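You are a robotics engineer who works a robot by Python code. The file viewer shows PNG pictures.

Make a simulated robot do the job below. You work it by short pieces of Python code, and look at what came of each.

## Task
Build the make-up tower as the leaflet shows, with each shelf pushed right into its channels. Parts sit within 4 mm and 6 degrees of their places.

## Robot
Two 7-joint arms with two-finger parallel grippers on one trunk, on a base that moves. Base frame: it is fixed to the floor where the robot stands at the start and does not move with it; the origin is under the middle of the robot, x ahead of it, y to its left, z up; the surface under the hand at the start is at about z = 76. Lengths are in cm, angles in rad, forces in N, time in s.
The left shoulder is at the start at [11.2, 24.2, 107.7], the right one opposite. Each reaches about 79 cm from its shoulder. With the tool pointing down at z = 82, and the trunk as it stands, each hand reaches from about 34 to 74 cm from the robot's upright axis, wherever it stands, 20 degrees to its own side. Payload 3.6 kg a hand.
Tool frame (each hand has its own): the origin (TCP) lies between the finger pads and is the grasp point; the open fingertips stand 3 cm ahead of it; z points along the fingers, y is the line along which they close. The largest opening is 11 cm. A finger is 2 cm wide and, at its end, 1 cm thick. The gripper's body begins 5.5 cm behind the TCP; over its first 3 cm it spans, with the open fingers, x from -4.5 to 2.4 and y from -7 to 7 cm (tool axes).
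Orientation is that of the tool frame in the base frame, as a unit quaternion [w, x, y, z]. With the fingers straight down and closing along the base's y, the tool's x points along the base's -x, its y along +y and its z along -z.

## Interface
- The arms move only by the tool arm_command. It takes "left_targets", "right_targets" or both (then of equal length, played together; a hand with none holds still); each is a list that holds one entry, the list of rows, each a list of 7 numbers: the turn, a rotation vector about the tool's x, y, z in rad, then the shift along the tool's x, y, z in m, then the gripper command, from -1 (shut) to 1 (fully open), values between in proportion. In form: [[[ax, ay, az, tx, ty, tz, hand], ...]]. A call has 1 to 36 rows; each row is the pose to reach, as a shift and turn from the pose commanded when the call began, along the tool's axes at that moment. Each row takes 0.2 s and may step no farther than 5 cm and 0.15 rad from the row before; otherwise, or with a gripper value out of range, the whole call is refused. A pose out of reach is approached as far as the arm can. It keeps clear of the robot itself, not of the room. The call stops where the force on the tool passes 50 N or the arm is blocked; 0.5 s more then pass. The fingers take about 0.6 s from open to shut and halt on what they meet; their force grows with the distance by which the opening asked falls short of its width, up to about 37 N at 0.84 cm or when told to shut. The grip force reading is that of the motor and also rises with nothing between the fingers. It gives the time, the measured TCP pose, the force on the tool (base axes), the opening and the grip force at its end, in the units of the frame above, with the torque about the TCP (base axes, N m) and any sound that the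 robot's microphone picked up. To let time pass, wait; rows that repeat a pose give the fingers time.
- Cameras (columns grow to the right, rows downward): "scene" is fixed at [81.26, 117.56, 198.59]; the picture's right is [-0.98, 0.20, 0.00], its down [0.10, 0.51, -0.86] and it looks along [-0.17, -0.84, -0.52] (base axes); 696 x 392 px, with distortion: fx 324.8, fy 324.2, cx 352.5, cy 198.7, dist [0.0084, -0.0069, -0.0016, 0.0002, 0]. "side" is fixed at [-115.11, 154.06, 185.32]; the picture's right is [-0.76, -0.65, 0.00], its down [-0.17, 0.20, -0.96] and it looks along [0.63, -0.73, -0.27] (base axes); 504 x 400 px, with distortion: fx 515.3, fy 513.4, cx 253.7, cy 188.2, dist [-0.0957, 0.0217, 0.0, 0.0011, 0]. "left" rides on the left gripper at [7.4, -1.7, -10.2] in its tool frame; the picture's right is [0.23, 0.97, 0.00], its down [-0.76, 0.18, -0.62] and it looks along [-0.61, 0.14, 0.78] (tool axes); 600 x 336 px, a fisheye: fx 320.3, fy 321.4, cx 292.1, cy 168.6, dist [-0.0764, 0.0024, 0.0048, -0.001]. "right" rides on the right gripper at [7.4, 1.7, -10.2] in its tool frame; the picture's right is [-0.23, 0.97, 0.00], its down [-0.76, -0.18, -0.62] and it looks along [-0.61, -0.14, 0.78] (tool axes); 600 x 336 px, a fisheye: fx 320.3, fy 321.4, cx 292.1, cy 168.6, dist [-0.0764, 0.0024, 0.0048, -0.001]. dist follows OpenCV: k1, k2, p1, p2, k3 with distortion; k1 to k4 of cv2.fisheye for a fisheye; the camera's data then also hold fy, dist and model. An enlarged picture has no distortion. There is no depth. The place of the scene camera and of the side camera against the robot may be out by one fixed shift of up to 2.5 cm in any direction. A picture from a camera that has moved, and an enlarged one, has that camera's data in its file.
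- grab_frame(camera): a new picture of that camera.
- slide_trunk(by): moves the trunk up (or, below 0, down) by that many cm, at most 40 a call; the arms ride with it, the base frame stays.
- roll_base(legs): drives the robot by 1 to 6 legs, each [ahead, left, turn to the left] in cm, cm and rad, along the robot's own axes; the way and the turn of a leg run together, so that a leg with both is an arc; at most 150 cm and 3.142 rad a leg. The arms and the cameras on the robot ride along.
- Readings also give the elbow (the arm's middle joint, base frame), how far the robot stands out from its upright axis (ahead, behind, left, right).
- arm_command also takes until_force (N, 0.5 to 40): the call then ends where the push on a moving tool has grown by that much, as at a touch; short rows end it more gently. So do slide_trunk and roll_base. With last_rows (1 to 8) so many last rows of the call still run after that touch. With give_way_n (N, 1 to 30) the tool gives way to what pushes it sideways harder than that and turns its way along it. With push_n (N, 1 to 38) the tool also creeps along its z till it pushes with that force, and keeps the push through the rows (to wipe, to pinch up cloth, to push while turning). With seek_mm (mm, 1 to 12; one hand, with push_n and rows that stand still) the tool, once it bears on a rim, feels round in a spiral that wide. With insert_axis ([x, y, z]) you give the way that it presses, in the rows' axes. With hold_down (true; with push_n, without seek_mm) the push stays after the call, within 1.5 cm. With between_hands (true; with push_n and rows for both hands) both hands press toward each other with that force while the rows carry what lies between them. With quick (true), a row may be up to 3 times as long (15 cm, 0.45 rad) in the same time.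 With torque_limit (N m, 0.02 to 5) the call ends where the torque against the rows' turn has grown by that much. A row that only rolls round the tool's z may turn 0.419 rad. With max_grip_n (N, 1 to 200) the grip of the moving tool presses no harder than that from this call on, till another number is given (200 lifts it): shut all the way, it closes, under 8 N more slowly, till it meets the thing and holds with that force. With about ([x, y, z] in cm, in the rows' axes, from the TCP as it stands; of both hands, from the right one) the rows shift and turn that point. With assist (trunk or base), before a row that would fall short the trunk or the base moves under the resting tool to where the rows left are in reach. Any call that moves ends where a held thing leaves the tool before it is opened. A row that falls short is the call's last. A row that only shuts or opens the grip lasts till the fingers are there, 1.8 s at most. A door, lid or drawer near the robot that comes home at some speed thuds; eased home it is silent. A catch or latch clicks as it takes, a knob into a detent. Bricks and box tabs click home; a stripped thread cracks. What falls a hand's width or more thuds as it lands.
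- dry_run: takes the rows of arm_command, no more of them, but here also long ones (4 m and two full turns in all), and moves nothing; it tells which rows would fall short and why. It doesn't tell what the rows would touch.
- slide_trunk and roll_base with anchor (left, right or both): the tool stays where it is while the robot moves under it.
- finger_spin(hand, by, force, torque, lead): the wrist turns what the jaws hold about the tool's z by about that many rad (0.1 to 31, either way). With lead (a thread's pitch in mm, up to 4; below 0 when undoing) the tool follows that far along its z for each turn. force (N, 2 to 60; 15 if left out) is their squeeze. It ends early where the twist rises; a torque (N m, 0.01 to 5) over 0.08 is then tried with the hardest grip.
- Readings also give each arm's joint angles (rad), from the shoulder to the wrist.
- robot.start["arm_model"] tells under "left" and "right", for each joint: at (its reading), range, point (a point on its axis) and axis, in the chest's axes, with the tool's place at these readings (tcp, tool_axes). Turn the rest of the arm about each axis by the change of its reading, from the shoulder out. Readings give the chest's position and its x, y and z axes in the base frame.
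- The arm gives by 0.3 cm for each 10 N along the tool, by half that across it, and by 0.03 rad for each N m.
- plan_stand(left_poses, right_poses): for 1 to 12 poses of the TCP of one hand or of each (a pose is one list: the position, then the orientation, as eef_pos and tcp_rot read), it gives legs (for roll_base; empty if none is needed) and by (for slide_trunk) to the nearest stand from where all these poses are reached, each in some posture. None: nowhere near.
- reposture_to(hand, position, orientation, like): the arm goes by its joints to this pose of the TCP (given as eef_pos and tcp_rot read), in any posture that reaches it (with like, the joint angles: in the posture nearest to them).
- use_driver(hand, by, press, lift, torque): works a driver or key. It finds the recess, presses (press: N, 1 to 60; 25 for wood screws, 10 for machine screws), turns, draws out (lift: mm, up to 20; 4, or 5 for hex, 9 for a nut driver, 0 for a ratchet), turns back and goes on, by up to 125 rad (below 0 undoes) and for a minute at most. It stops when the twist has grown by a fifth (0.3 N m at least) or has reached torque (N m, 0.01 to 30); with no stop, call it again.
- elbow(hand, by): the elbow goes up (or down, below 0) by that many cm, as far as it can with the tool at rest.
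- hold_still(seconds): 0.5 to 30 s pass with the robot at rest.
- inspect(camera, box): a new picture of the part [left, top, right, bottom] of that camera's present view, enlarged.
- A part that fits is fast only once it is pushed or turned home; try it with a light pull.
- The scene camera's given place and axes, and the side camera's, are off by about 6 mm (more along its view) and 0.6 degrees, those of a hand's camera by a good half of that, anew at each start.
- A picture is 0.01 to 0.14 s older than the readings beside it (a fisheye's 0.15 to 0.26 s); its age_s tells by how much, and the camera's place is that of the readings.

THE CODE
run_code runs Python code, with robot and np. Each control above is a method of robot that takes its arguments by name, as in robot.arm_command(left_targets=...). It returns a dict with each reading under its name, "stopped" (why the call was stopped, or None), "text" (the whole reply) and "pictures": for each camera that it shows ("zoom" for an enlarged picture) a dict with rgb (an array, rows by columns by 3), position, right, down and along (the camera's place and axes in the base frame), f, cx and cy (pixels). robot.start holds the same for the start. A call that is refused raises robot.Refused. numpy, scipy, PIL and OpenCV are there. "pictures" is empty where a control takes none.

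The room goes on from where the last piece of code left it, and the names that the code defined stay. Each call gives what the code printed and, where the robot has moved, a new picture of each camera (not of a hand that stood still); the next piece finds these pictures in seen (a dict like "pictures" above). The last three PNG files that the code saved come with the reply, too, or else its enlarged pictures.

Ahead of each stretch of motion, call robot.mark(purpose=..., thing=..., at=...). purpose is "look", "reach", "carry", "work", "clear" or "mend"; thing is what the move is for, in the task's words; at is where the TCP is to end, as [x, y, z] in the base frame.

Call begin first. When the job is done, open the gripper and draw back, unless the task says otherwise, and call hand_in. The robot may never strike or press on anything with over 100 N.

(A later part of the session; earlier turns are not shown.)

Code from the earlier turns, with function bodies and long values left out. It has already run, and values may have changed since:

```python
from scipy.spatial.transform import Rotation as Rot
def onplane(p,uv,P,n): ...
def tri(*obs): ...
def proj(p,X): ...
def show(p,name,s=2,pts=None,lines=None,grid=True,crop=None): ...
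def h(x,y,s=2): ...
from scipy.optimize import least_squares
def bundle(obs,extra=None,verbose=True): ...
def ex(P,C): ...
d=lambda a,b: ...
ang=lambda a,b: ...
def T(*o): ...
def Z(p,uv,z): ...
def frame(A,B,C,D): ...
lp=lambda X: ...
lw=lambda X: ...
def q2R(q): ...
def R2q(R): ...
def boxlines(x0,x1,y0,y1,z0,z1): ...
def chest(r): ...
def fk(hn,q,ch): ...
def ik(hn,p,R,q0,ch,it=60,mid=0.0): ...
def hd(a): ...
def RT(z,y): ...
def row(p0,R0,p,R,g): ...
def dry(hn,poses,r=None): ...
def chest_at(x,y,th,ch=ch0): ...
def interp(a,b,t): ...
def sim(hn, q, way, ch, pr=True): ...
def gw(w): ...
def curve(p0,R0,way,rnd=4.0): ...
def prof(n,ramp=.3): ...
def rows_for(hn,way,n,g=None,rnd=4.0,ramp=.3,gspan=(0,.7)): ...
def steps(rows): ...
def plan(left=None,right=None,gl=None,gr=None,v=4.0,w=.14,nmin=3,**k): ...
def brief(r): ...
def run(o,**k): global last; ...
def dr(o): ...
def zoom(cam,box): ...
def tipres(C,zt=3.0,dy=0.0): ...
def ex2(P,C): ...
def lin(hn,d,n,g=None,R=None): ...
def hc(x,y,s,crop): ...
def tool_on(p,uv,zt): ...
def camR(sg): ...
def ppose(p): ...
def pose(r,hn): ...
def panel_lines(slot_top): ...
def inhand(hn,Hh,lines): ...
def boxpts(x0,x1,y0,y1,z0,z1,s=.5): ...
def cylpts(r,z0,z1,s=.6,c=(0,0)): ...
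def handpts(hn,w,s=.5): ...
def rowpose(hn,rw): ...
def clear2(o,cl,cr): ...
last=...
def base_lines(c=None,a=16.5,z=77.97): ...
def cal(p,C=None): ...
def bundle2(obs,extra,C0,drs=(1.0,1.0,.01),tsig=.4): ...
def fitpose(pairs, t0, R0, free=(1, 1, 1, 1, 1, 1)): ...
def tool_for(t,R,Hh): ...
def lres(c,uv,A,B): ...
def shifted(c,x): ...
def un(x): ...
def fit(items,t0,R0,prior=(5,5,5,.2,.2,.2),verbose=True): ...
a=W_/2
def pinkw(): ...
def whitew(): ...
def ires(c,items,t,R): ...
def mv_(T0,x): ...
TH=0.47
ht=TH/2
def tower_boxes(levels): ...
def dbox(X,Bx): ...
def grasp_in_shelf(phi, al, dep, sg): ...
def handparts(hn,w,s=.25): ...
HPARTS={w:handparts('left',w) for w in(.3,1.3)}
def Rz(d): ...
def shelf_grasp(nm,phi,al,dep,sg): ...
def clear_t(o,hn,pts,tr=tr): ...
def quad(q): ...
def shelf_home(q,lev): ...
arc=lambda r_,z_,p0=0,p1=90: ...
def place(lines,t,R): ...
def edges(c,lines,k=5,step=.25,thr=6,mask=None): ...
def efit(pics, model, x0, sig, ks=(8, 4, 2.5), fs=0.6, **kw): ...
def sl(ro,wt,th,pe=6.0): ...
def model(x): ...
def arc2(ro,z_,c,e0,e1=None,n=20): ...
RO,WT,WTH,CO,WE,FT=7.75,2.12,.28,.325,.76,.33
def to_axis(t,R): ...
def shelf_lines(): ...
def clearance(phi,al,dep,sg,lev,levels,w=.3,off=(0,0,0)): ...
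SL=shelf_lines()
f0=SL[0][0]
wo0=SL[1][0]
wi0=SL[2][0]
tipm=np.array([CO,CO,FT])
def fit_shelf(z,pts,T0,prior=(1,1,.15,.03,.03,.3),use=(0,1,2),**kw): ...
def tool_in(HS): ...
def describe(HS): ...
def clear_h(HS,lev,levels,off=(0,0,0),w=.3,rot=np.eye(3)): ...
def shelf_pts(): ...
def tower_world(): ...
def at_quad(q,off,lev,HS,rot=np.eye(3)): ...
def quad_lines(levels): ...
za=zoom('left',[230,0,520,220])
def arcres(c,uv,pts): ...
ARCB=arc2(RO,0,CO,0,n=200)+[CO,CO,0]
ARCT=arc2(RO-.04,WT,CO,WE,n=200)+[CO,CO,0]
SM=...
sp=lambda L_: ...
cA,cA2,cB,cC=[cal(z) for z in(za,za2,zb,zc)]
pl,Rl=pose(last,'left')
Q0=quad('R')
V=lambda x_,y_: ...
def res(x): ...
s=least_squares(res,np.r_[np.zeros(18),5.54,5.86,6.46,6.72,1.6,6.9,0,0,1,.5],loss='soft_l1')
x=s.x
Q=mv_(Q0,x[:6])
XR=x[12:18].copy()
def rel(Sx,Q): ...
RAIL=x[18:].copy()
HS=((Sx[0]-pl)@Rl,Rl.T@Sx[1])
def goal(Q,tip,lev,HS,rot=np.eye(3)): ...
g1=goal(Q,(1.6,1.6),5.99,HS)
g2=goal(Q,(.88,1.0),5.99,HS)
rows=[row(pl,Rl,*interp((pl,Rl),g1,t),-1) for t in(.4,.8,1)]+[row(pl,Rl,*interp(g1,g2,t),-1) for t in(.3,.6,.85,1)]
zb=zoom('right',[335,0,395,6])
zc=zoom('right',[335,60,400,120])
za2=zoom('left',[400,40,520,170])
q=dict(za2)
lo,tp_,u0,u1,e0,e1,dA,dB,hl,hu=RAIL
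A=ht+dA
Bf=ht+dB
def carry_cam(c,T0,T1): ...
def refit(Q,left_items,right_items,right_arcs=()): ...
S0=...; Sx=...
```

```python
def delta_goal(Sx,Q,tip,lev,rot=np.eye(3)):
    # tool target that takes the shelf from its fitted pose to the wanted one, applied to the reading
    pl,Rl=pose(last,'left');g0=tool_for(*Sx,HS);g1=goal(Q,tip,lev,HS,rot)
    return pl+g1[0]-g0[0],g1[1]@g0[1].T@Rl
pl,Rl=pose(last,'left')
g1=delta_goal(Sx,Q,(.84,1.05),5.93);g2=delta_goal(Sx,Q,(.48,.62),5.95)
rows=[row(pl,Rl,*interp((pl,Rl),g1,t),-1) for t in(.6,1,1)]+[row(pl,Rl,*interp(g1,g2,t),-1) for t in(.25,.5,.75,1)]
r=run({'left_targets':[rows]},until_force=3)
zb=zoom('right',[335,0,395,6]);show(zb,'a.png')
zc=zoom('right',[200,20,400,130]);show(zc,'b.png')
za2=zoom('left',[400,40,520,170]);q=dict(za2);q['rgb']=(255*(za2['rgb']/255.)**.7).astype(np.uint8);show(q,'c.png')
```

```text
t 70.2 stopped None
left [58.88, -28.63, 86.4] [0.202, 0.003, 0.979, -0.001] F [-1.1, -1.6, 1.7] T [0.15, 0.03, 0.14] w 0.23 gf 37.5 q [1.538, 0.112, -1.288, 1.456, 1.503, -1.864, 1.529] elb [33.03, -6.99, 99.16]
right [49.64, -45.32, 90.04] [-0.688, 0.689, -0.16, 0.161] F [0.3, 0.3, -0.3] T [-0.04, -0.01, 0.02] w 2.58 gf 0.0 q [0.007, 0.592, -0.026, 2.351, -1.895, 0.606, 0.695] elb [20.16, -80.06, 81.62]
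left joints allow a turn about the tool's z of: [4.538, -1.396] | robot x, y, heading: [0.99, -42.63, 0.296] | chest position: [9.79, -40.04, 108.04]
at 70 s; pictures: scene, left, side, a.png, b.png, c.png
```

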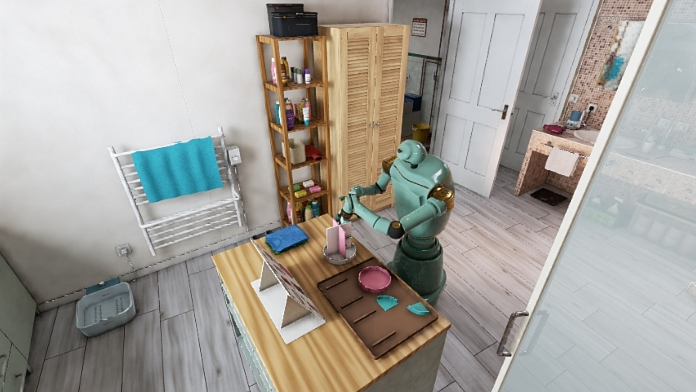

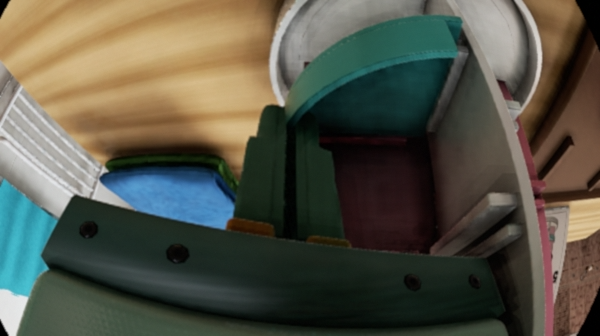

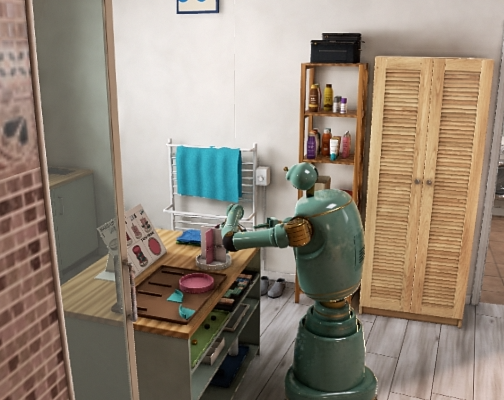

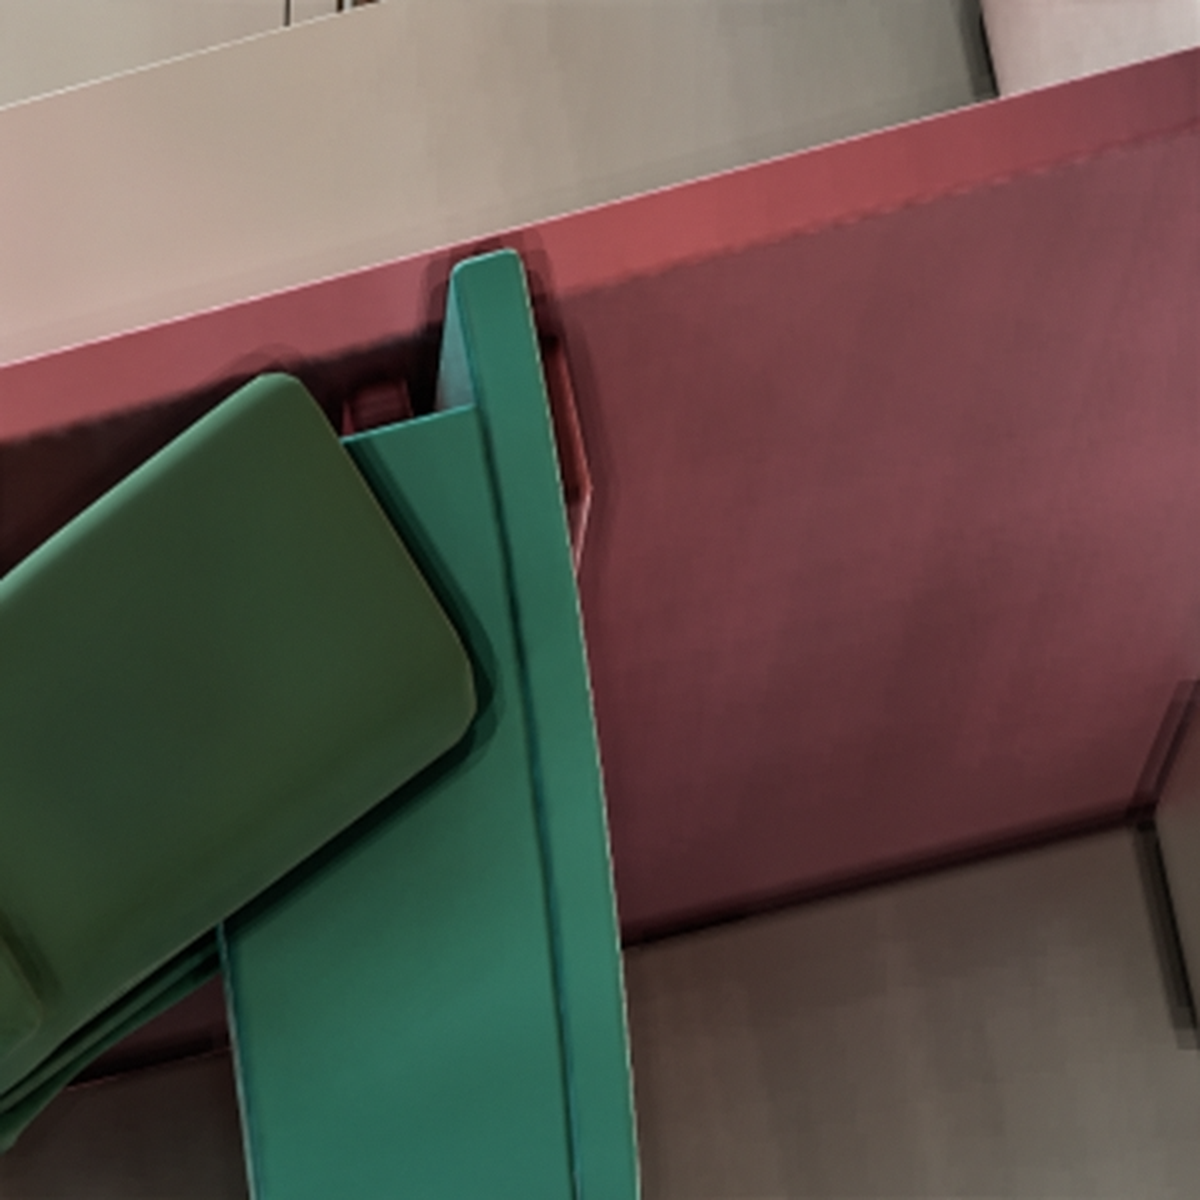

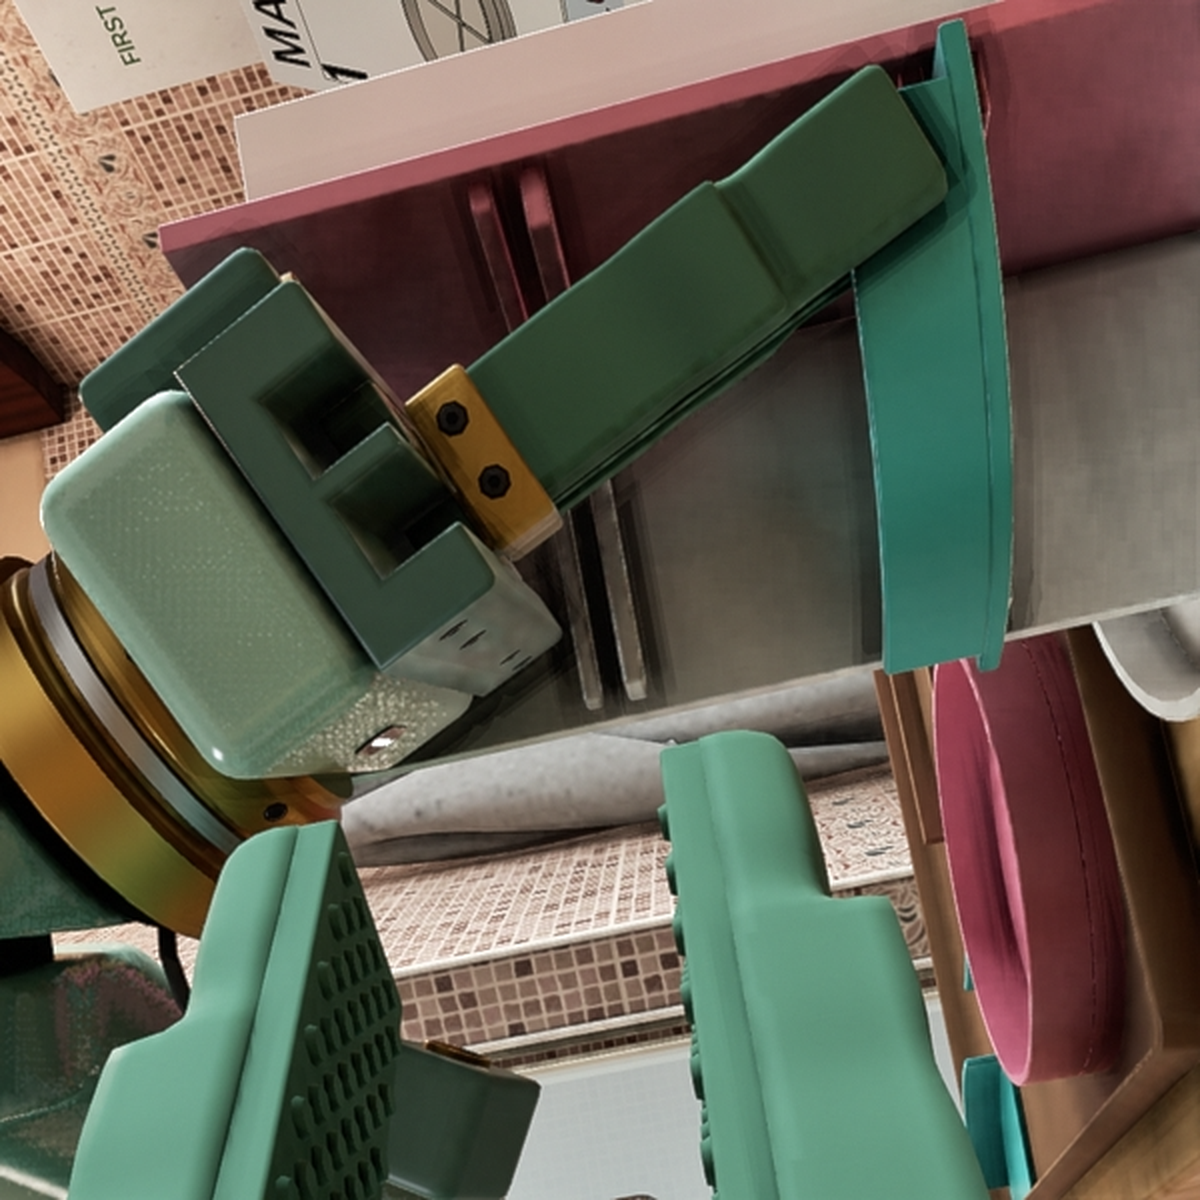

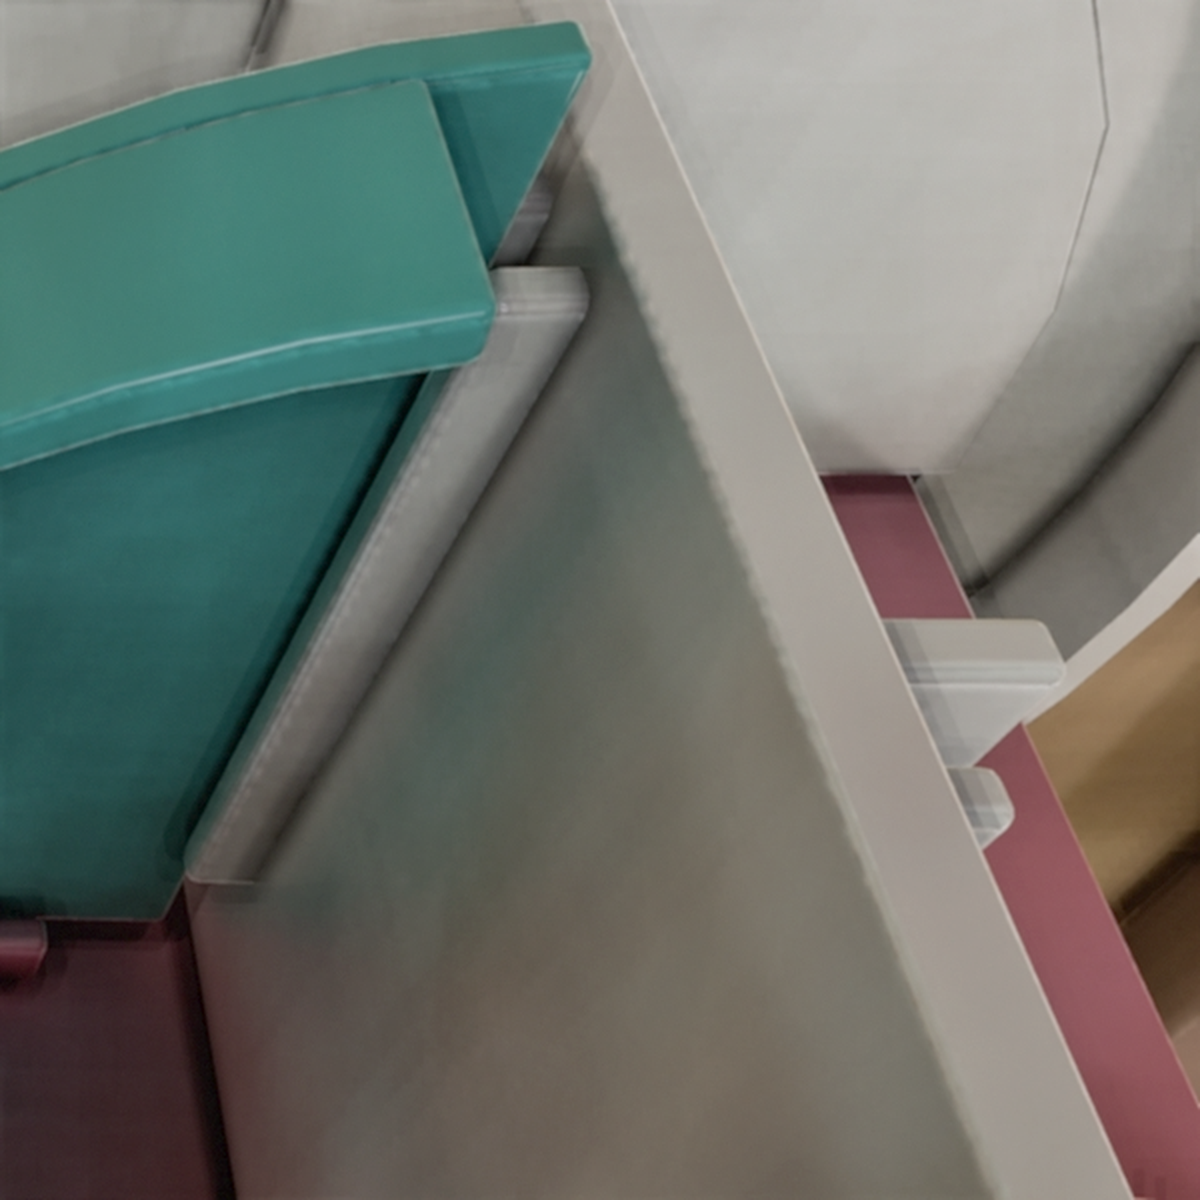

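```python
Sx,S0=refit(Q,[(za2,[((589,316),[e1,A,u1]),((581,267),[e1,A,u0]),((551,213),[e1,A,tp_]),((188,882),[e0,A+hu,u1]),((590,165),*V(a,A)),((990,1200),*V(a,A)),((609,0),*V(a,A-TH)),((1133,1200),*V(a,A-TH)),((0,919),[Bf+hu,2,u0],[Bf+hu,6,u0])])],
 [(zb,sp([('Bfb',(519,247)),('Bft',(452,262)),('Bwb',(474,404))])),(zc,sp([('Aft',(981,671)),('Afb',(998,668)),('Awo',(886,674))]))],[(zb,(622,950),ARCB),(zc,(1013,480),ARCB)])
p_,R_=tool_for(*Sx,HS);Bx=tower_boxes([5.86,12.86])
for k,v in HPARTS[.3].items():
    X=(v@R_.T+p_-Q[0])@Q[1];print(k,[round(dbox(X,Bx[i:i+1]),2) for i in range(len(Bx))])
z=zoom('scene',[305,195,400,262]);show(z,'a.png')
z=zoom('right',[240,70,310,130]);show(z,'b.png',s=1.5)
```

```text
[ 1.  -2.5 -2.5  1.7  1.5 -1.2  3.7  0.7 -1.5  0.1  0.1 -3.6 -0.9 -0.8 -0.5  2.5  0.   4.  -2.5 -0.4  1.6 -0.1  1.2  0.3  1.8 -2.4 -0.5 -0.4 -0.6
  0.5  0.7  0.4  0.3] [-0.105 -0.173  0.164  0.002  0.001  0.001]
tip [0.555 0.662 5.984]
Afb [7.973 0.7   5.979]
Bfb [0.518 8.08  5.95 ]
rot [-0.005  0.001  0.005]
fin [np.float64(4.47), np.float64(0.52), np.float64(5.06), np.float64(1.32), np.float64(5.32), np.float64(0.74), np.float64(3.63), np.float64(1.34), np.float64(4.03), np.float64(2.15)]
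house [np.float64(0.23), np.float64(1.26), np.float64(8.18), np.float64(9.31), np.float64(7.32), np.float64(8.72), np.float64(1.18), np.float64(2.9), np.float64(0.35), np.float64(2.32)]
box [np.float64(5.01), np.float64(0.62), np.float64(11.24), np.float64(10.48), np.float64(10.67), np.float64(9.72), np.float64(5.5), np.float64(3.7), np.float64(5.46), np.float64(3.12)]
cam [np.float64(6.86), np.float64(12.02), np.float64(11.42), np.float64(14.51), np.float64(10.9), np.float64(14.36), np.float64(6.89), np.float64(11.29), np.float64(6.91), np.float64(11.63)]
wrist [np.float64(2.21), np.float64(3.97), np.float64(12.94), np.float64(14.57), np.float64(12.2), np.float64(13.97), np.float64(6.23), np.float64(8.19), np.float64(5.56), np.float64(7.66)]
at 70 s; pictures: a.png, b.png
```

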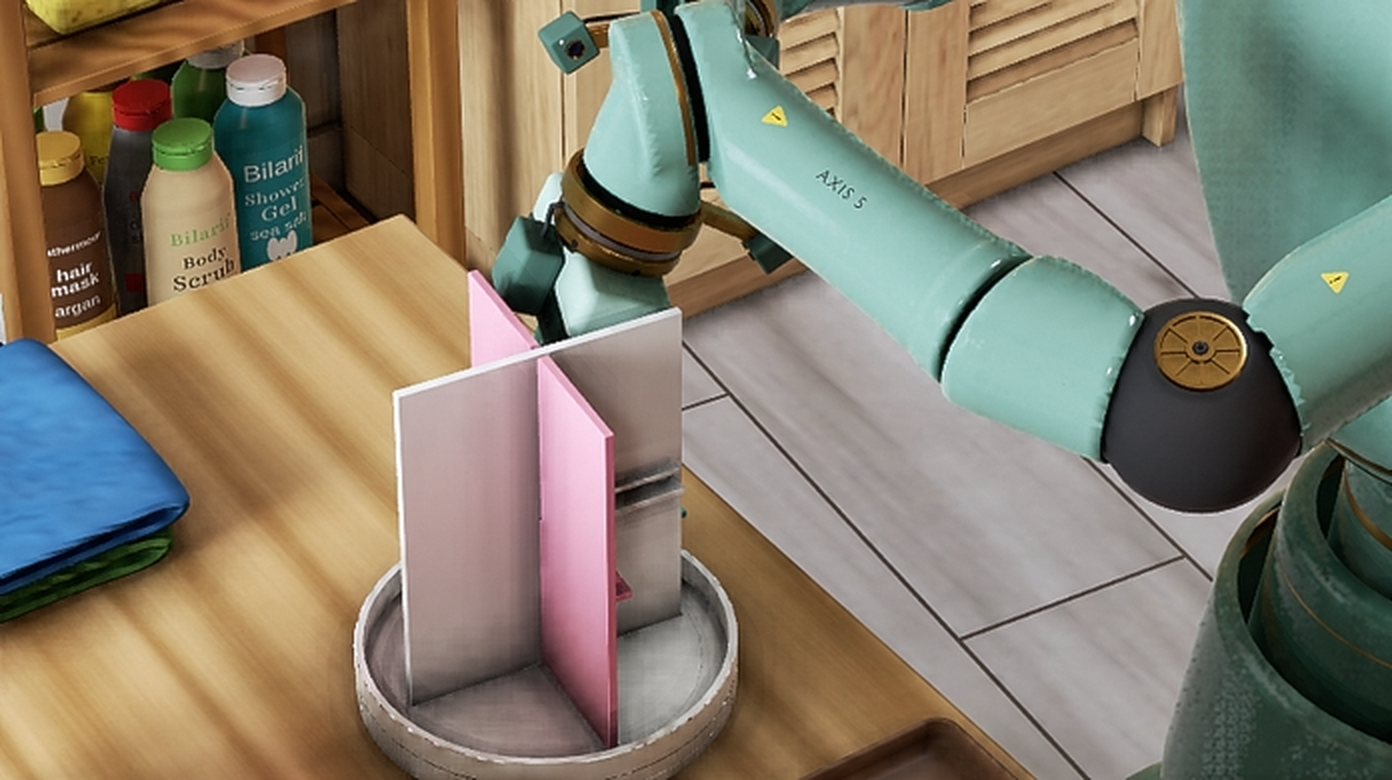

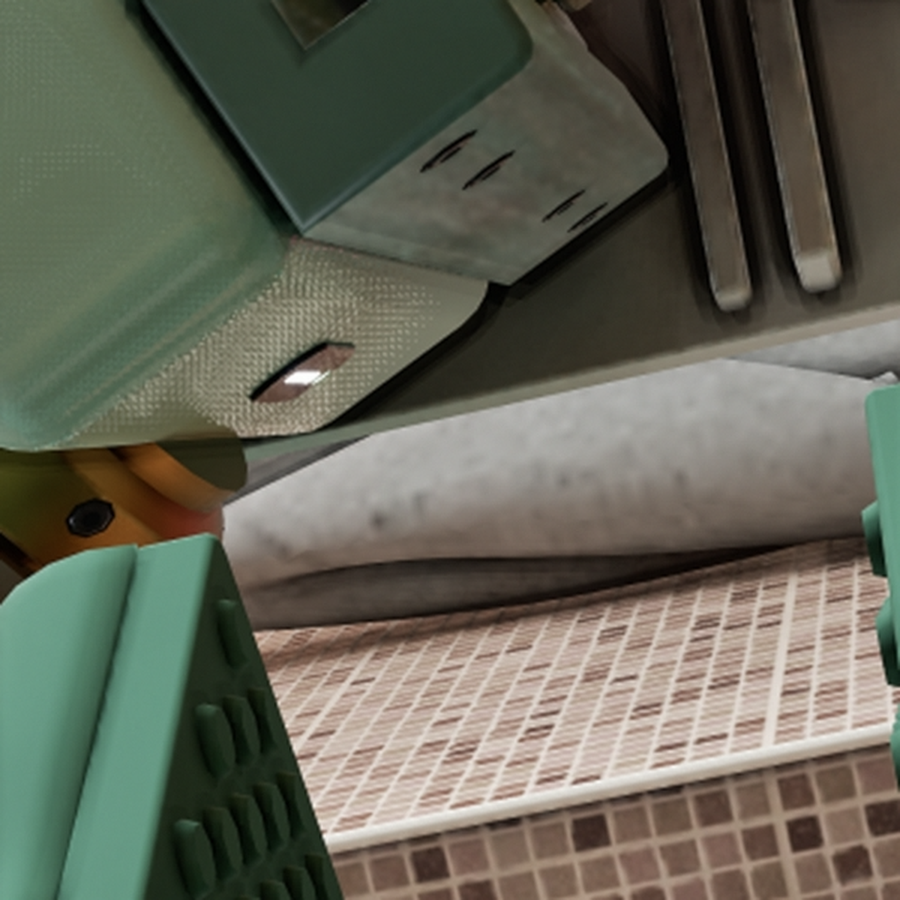

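```python
pl,Rl=pose(last,'left')
d_=Q[1]@np.array([-.34,.03,0.])
rows=[row(pl,Rl,pl+d_*t,Rl,-1) for t in(.25,.5,.75,1)];rows+=[rows[-1]]*2
r=run({'left_targets':[rows]})
zb=zoom('right',[335,0,395,6]);show(zb,'a.png')
za2=zoom('left',[300,30,520,190]);q=dict(za2);q['rgb']=(255*(za2['rgb']/255.)**.6).astype(np.uint8);show(q,'c.png')
```

```text
t 71.5 stopped None
left [59.2, -28.4, 86.52] [0.202, 0.008, 0.979, 0.002] F [-2.5, -0.8, 2.2] T [0.1, 0.01, 0.09] w 0.23 gf 37.2 q [1.539, 0.106, -1.285, 1.438, 1.501, -1.859, 1.508] elb [33.19, -6.61, 98.94]
right [49.63, -45.3, 90.05] [-0.688, 0.689, -0.16, 0.161] F [-0.7, -0.8, -0.1] T [0.02, 0.0, 0.03] w 2.58 gf 0.1 q [0.007, 0.592, -0.026, 2.351, -1.895, 0.606, 0.695] elb [20.16, -80.06, 81.62]
left_mean force: [-2.06, -1.12, 1.92] | right_mean force: [-0.03, 0.1, -0.21] | left joints allow a turn about the tool's z of: [4.363, -1.92] | robot x, y, heading: [0.98, -42.62, 0.296] | chest position: [9.78, -40.02, 108.04]
at 72 s; pictures: scene, left, side, a.png, c.png
```

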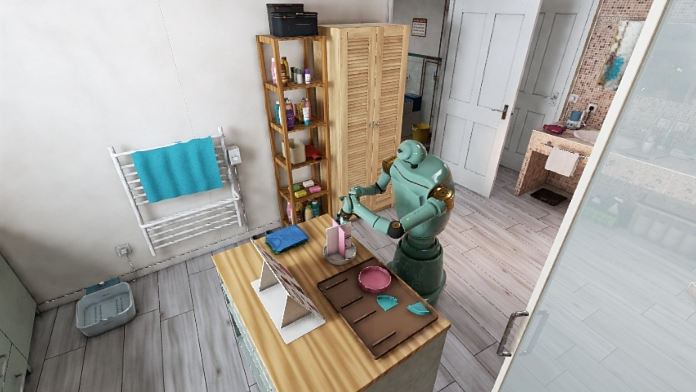

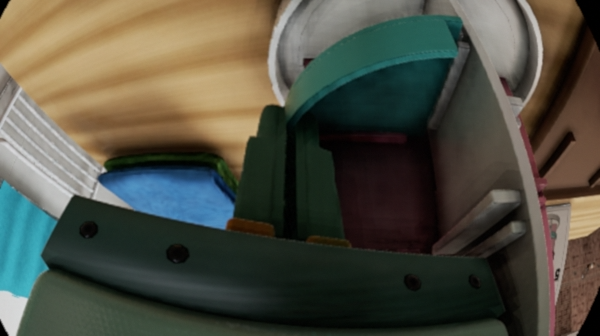

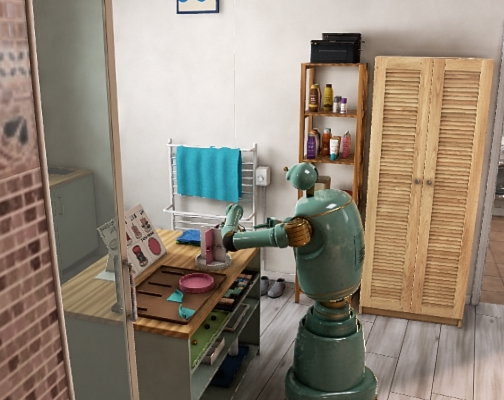

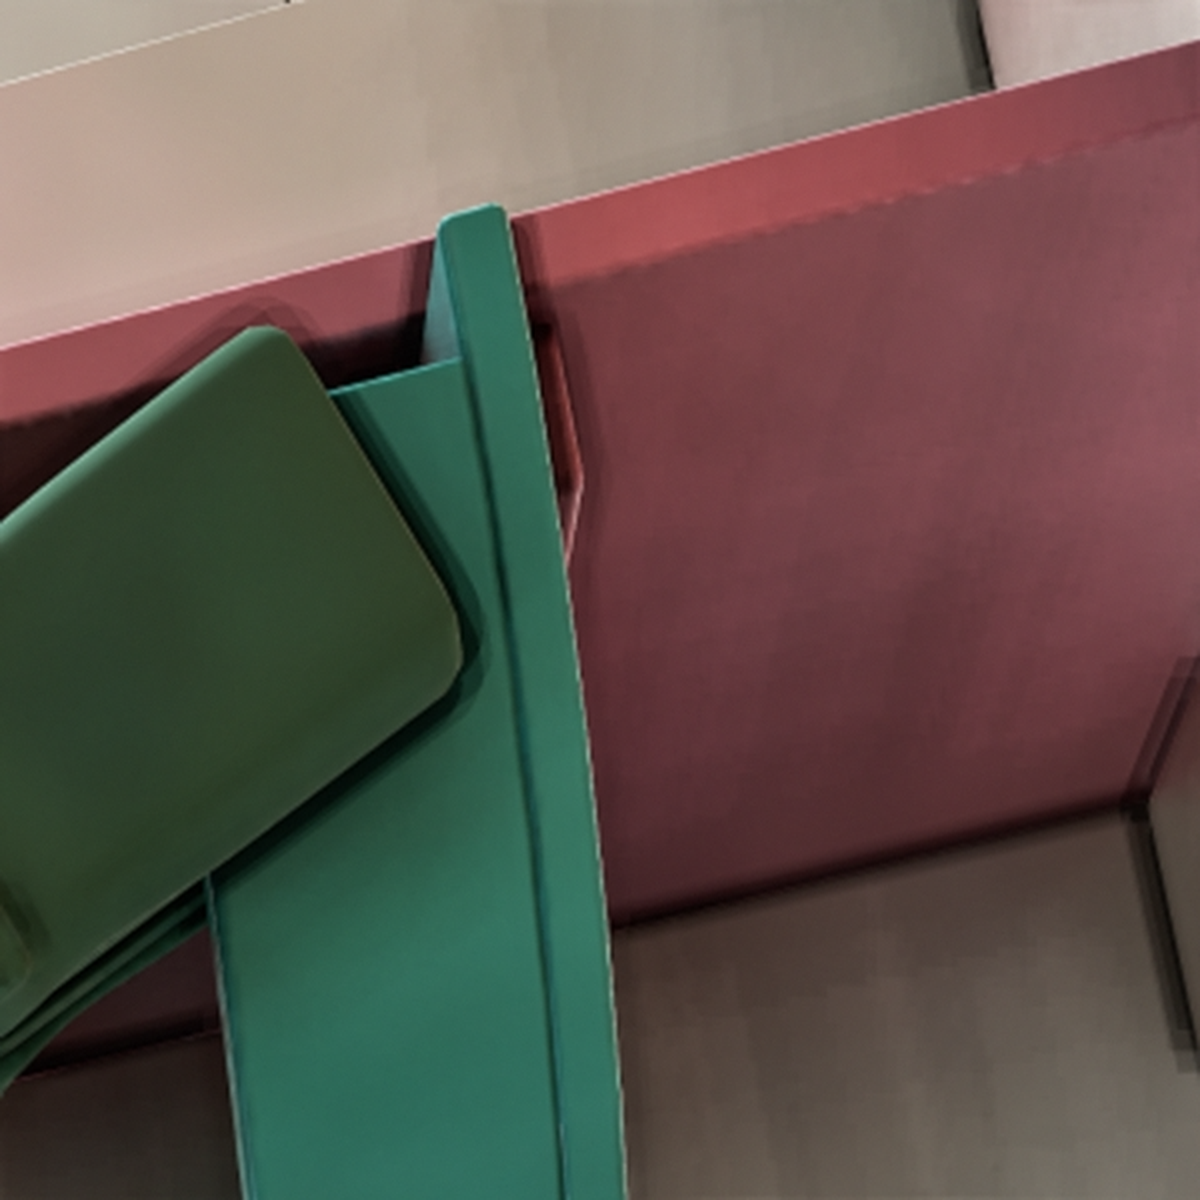

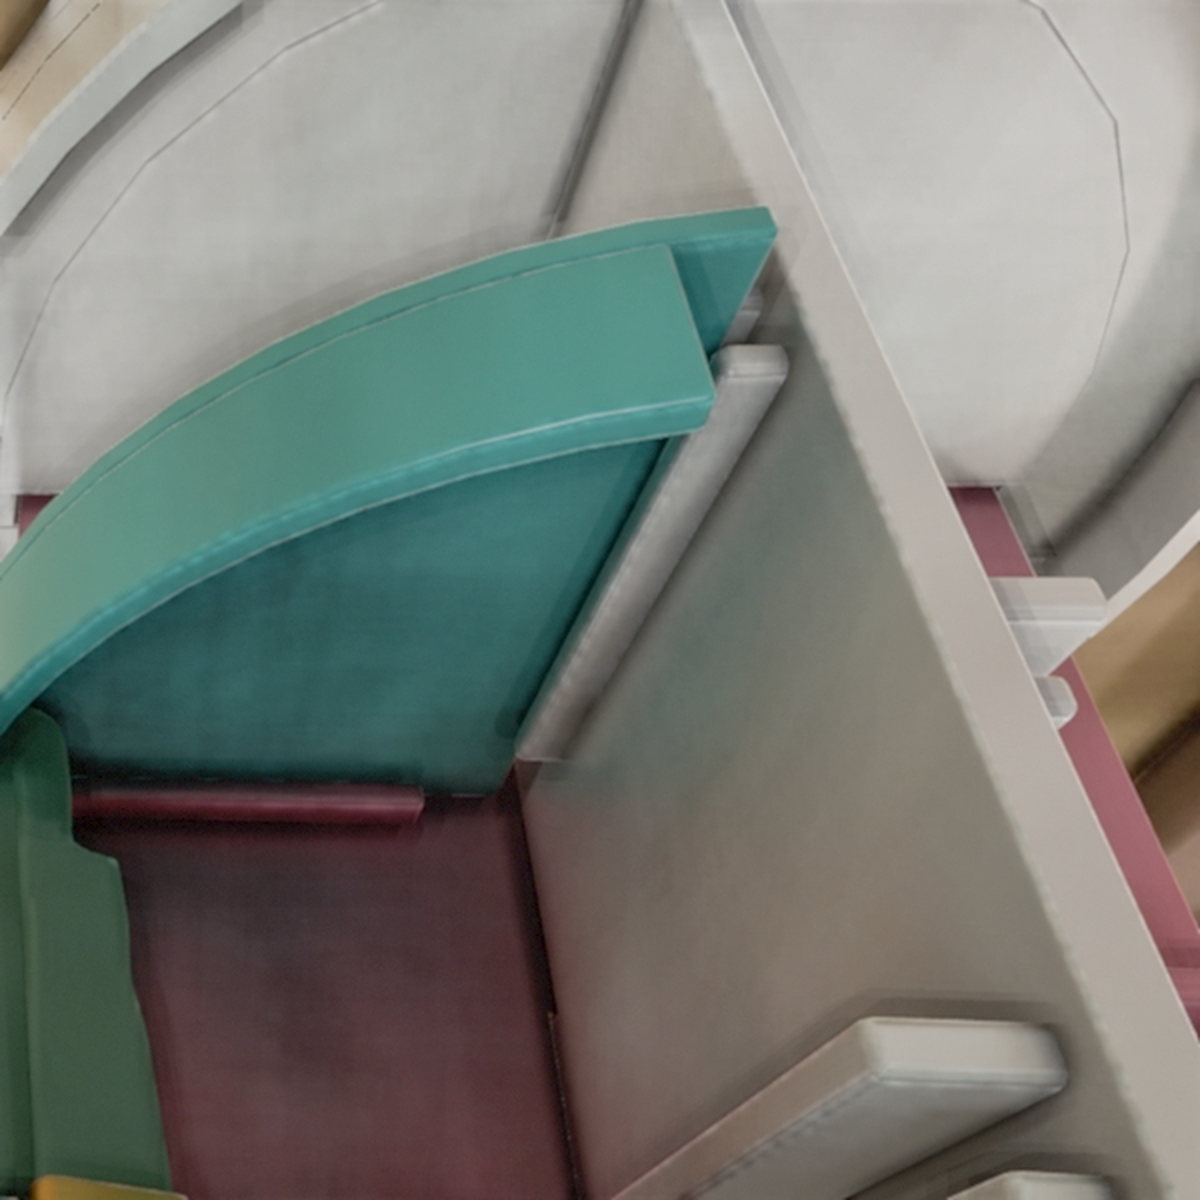

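```python
pl,Rl=pose(last,'left');qv=lambda x_,y_,z_:Q[1]@np.array([x_,y_,z_])
g9=gw(.9)
way=[(.05,.02,.05),(.05,.02,.05),(.05,.02,.05),(.08,.05,.5),(.1,.1,1.2),(.15,.2,1.9),(.45,.7,2.2),(.95,1.5,2.1),(1.3,2.1,1.6),(1.3,2.15,.7),(1.3,2.1,.1),(1.3,2.1,0)]
rows=[row(pl,Rl,pl+qv(*w_),Rl,g9) for w_ in way]
robot.mark(purpose='work',thing='push the first shelf right into its channels',at=list(map(float,pl+qv(*way[-1]))))
r=run({'left_targets':[rows]})
zb=zoom('right',[320,0,420,110]);show(zb,'a.png')
za2=zoom('left',[270,30,530,200]);q=dict(za2);q['rgb']=(255*(za2['rgb']/255.)**.6).astype(np.uint8);show(q,'c.png')
```

```text
t 74.7 stopped None
left [58.71, -30.93, 86.35] [0.199, 0.005, 0.98, 0.0] F [-0.6, 0.3, 0.6] T [0.0, 0.0, -0.01] w 0.84 gf 0.1 q [1.545, 0.056, -1.304, 1.429, 1.504, -1.871, 1.562] elb [33.81, -8.45, 99.07]
right [49.66, -45.3, 90.04] [-0.688, 0.689, -0.16, 0.161] F [-0.1, -0.2, -0.1] T [0.01, 0.02, -0.01] w 2.58 gf 0.0 q [0.007, 0.592, -0.026, 2.351, -1.895, 0.606, 0.695] elb [20.16, -80.06, 81.62]
left joints allow a turn about the tool's z of: [4.538, -1.396] | robot x, y, heading: [0.99, -42.62, 0.296] | chest position: [9.81, -40.01, 108.04]
at 75 s; pictures: scene, left, side, a.png, c.png
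```

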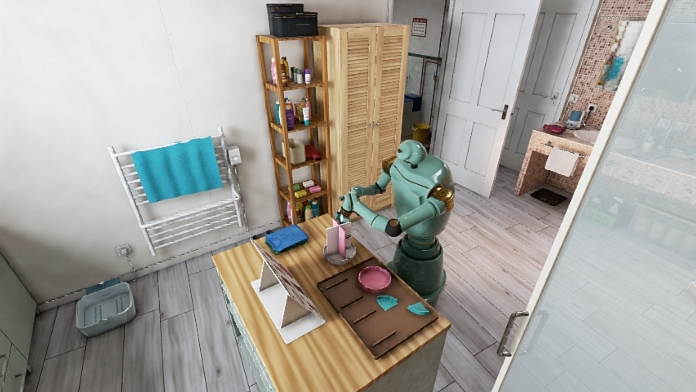

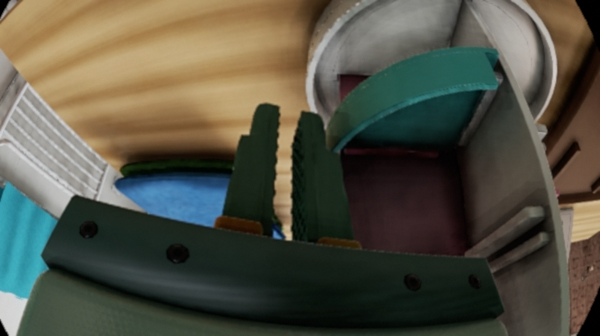

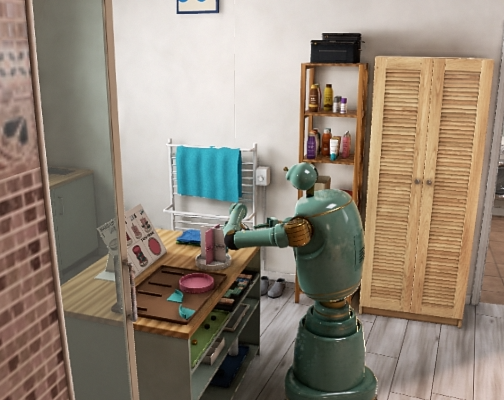

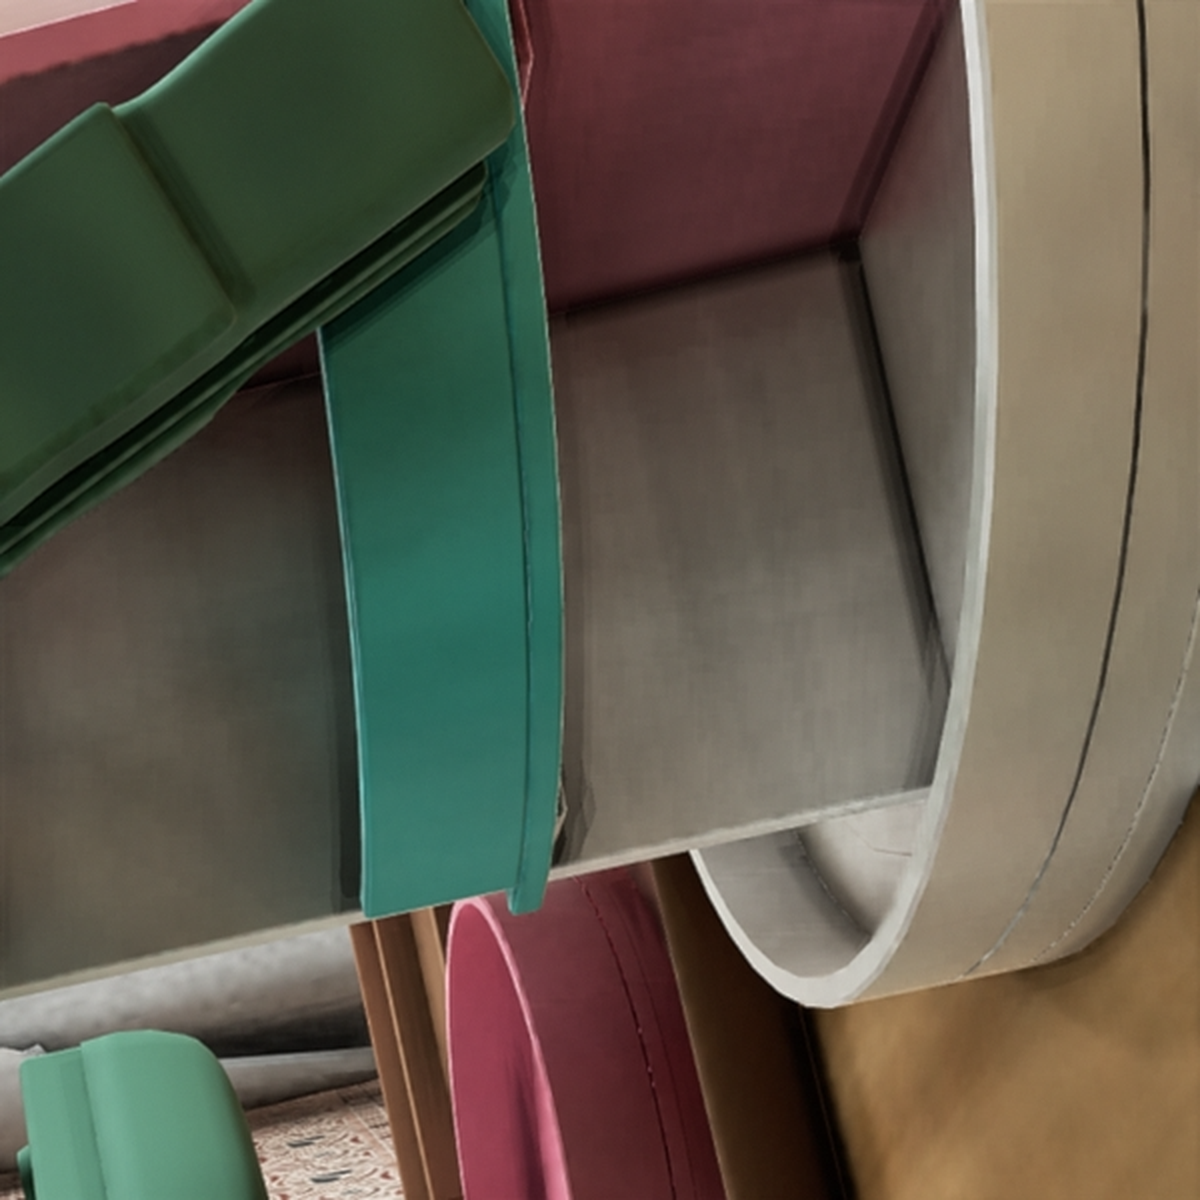

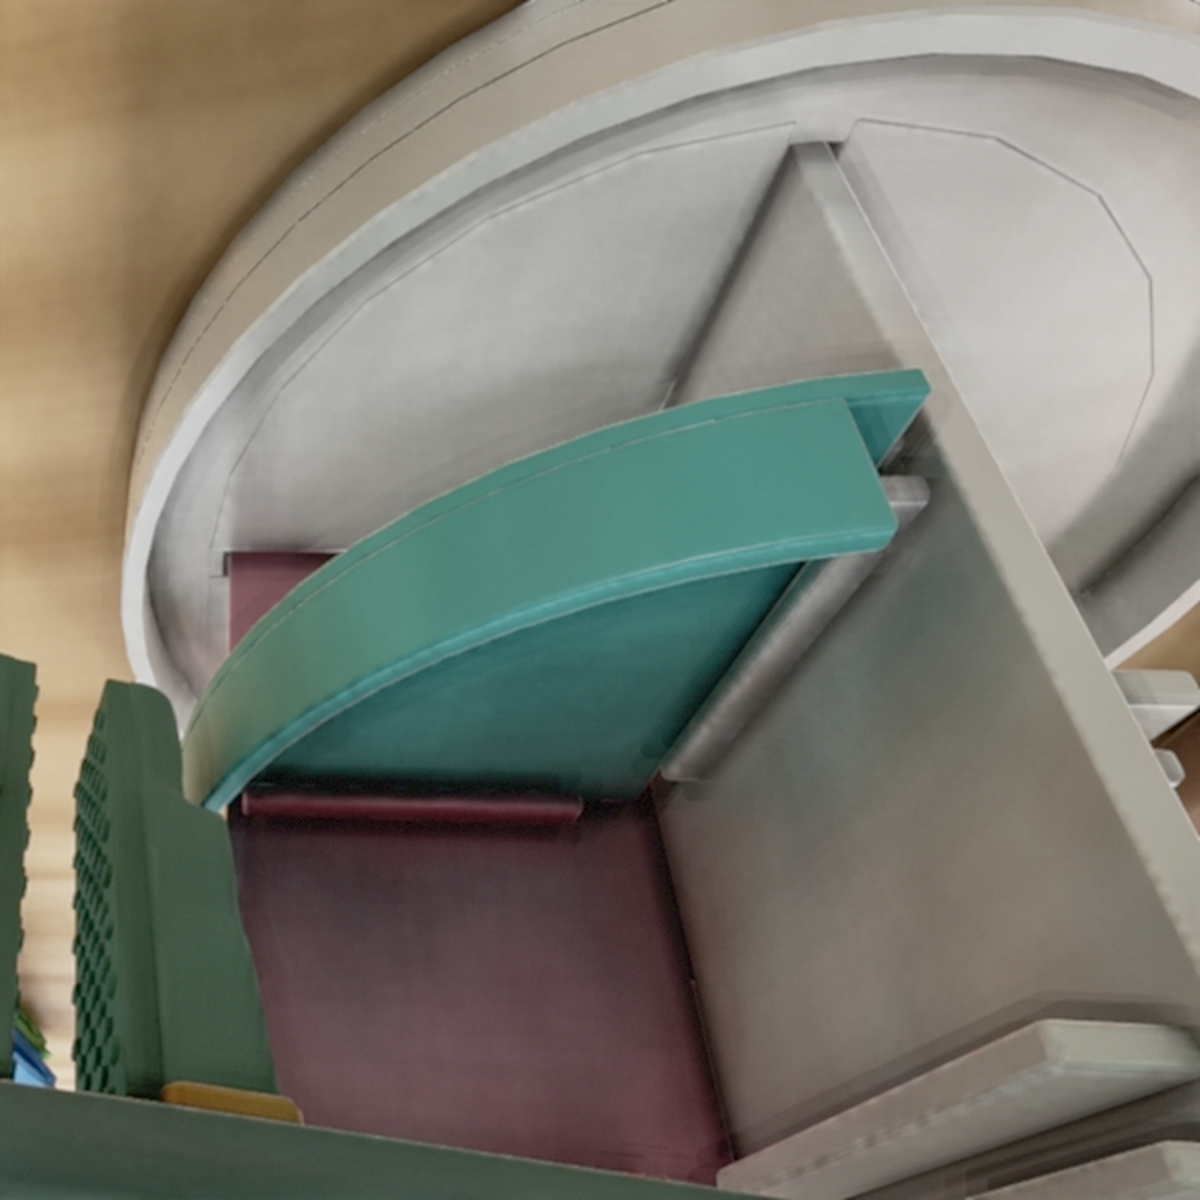

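```python
pl,Rl=pose(last,'left');d_=-(Q[1]@hd(64))
rows=[row(pl,Rl,pl+d_*t,Rl,g9) for t in(.2,.4,.55,.7,.8,.9,1.0,1.1)];rows+=[rows[-1]]*2
r=run({'left_targets':[rows]},until_force=3)
zb=zoom('right',[320,0,420,110]);show(zb,'a.png',s=1.5)
za2=zoom('left',[270,30,530,200]);q=dict(za2);q['rgb']=(255*(za2['rgb']/255.)**.6).astype(np.uint8);show(q,'c.png')
```

```text
t 76.9 stopped None
left [58.88, -29.87, 86.4] [0.199, 0.005, 0.98, -0.001] F [0.4, -0.4, 0.1] T [0.01, -0.03, -0.05] w 0.83 gf 0.0 q [1.543, 0.084, -1.297, 1.443, 1.506, -1.868, 1.546] elb [33.4, -7.54, 98.97]
right [49.66, -45.31, 90.04] [-0.688, 0.689, -0.16, 0.161] F [0.8, -0.4, 0.2] T [0.03, -0.04, -0.03] w 2.58 gf 0.0 q [0.007, 0.592, -0.026, 2.351, -1.895, 0.606, 0.695] elb [20.16, -80.06, 81.62]
left_mean force: [-0.1, -0.46, 0.25] | right_mean force: [-0.15, 0.22, 0.28] | left joints allow a turn about the tool's z of: [4.538, -1.396] | robot x, y, heading: [0.99, -42.62, 0.296] | chest position: [9.81, -40.02, 108.04]
at 77 s; pictures: scene, left, side, a.png, c.png
```

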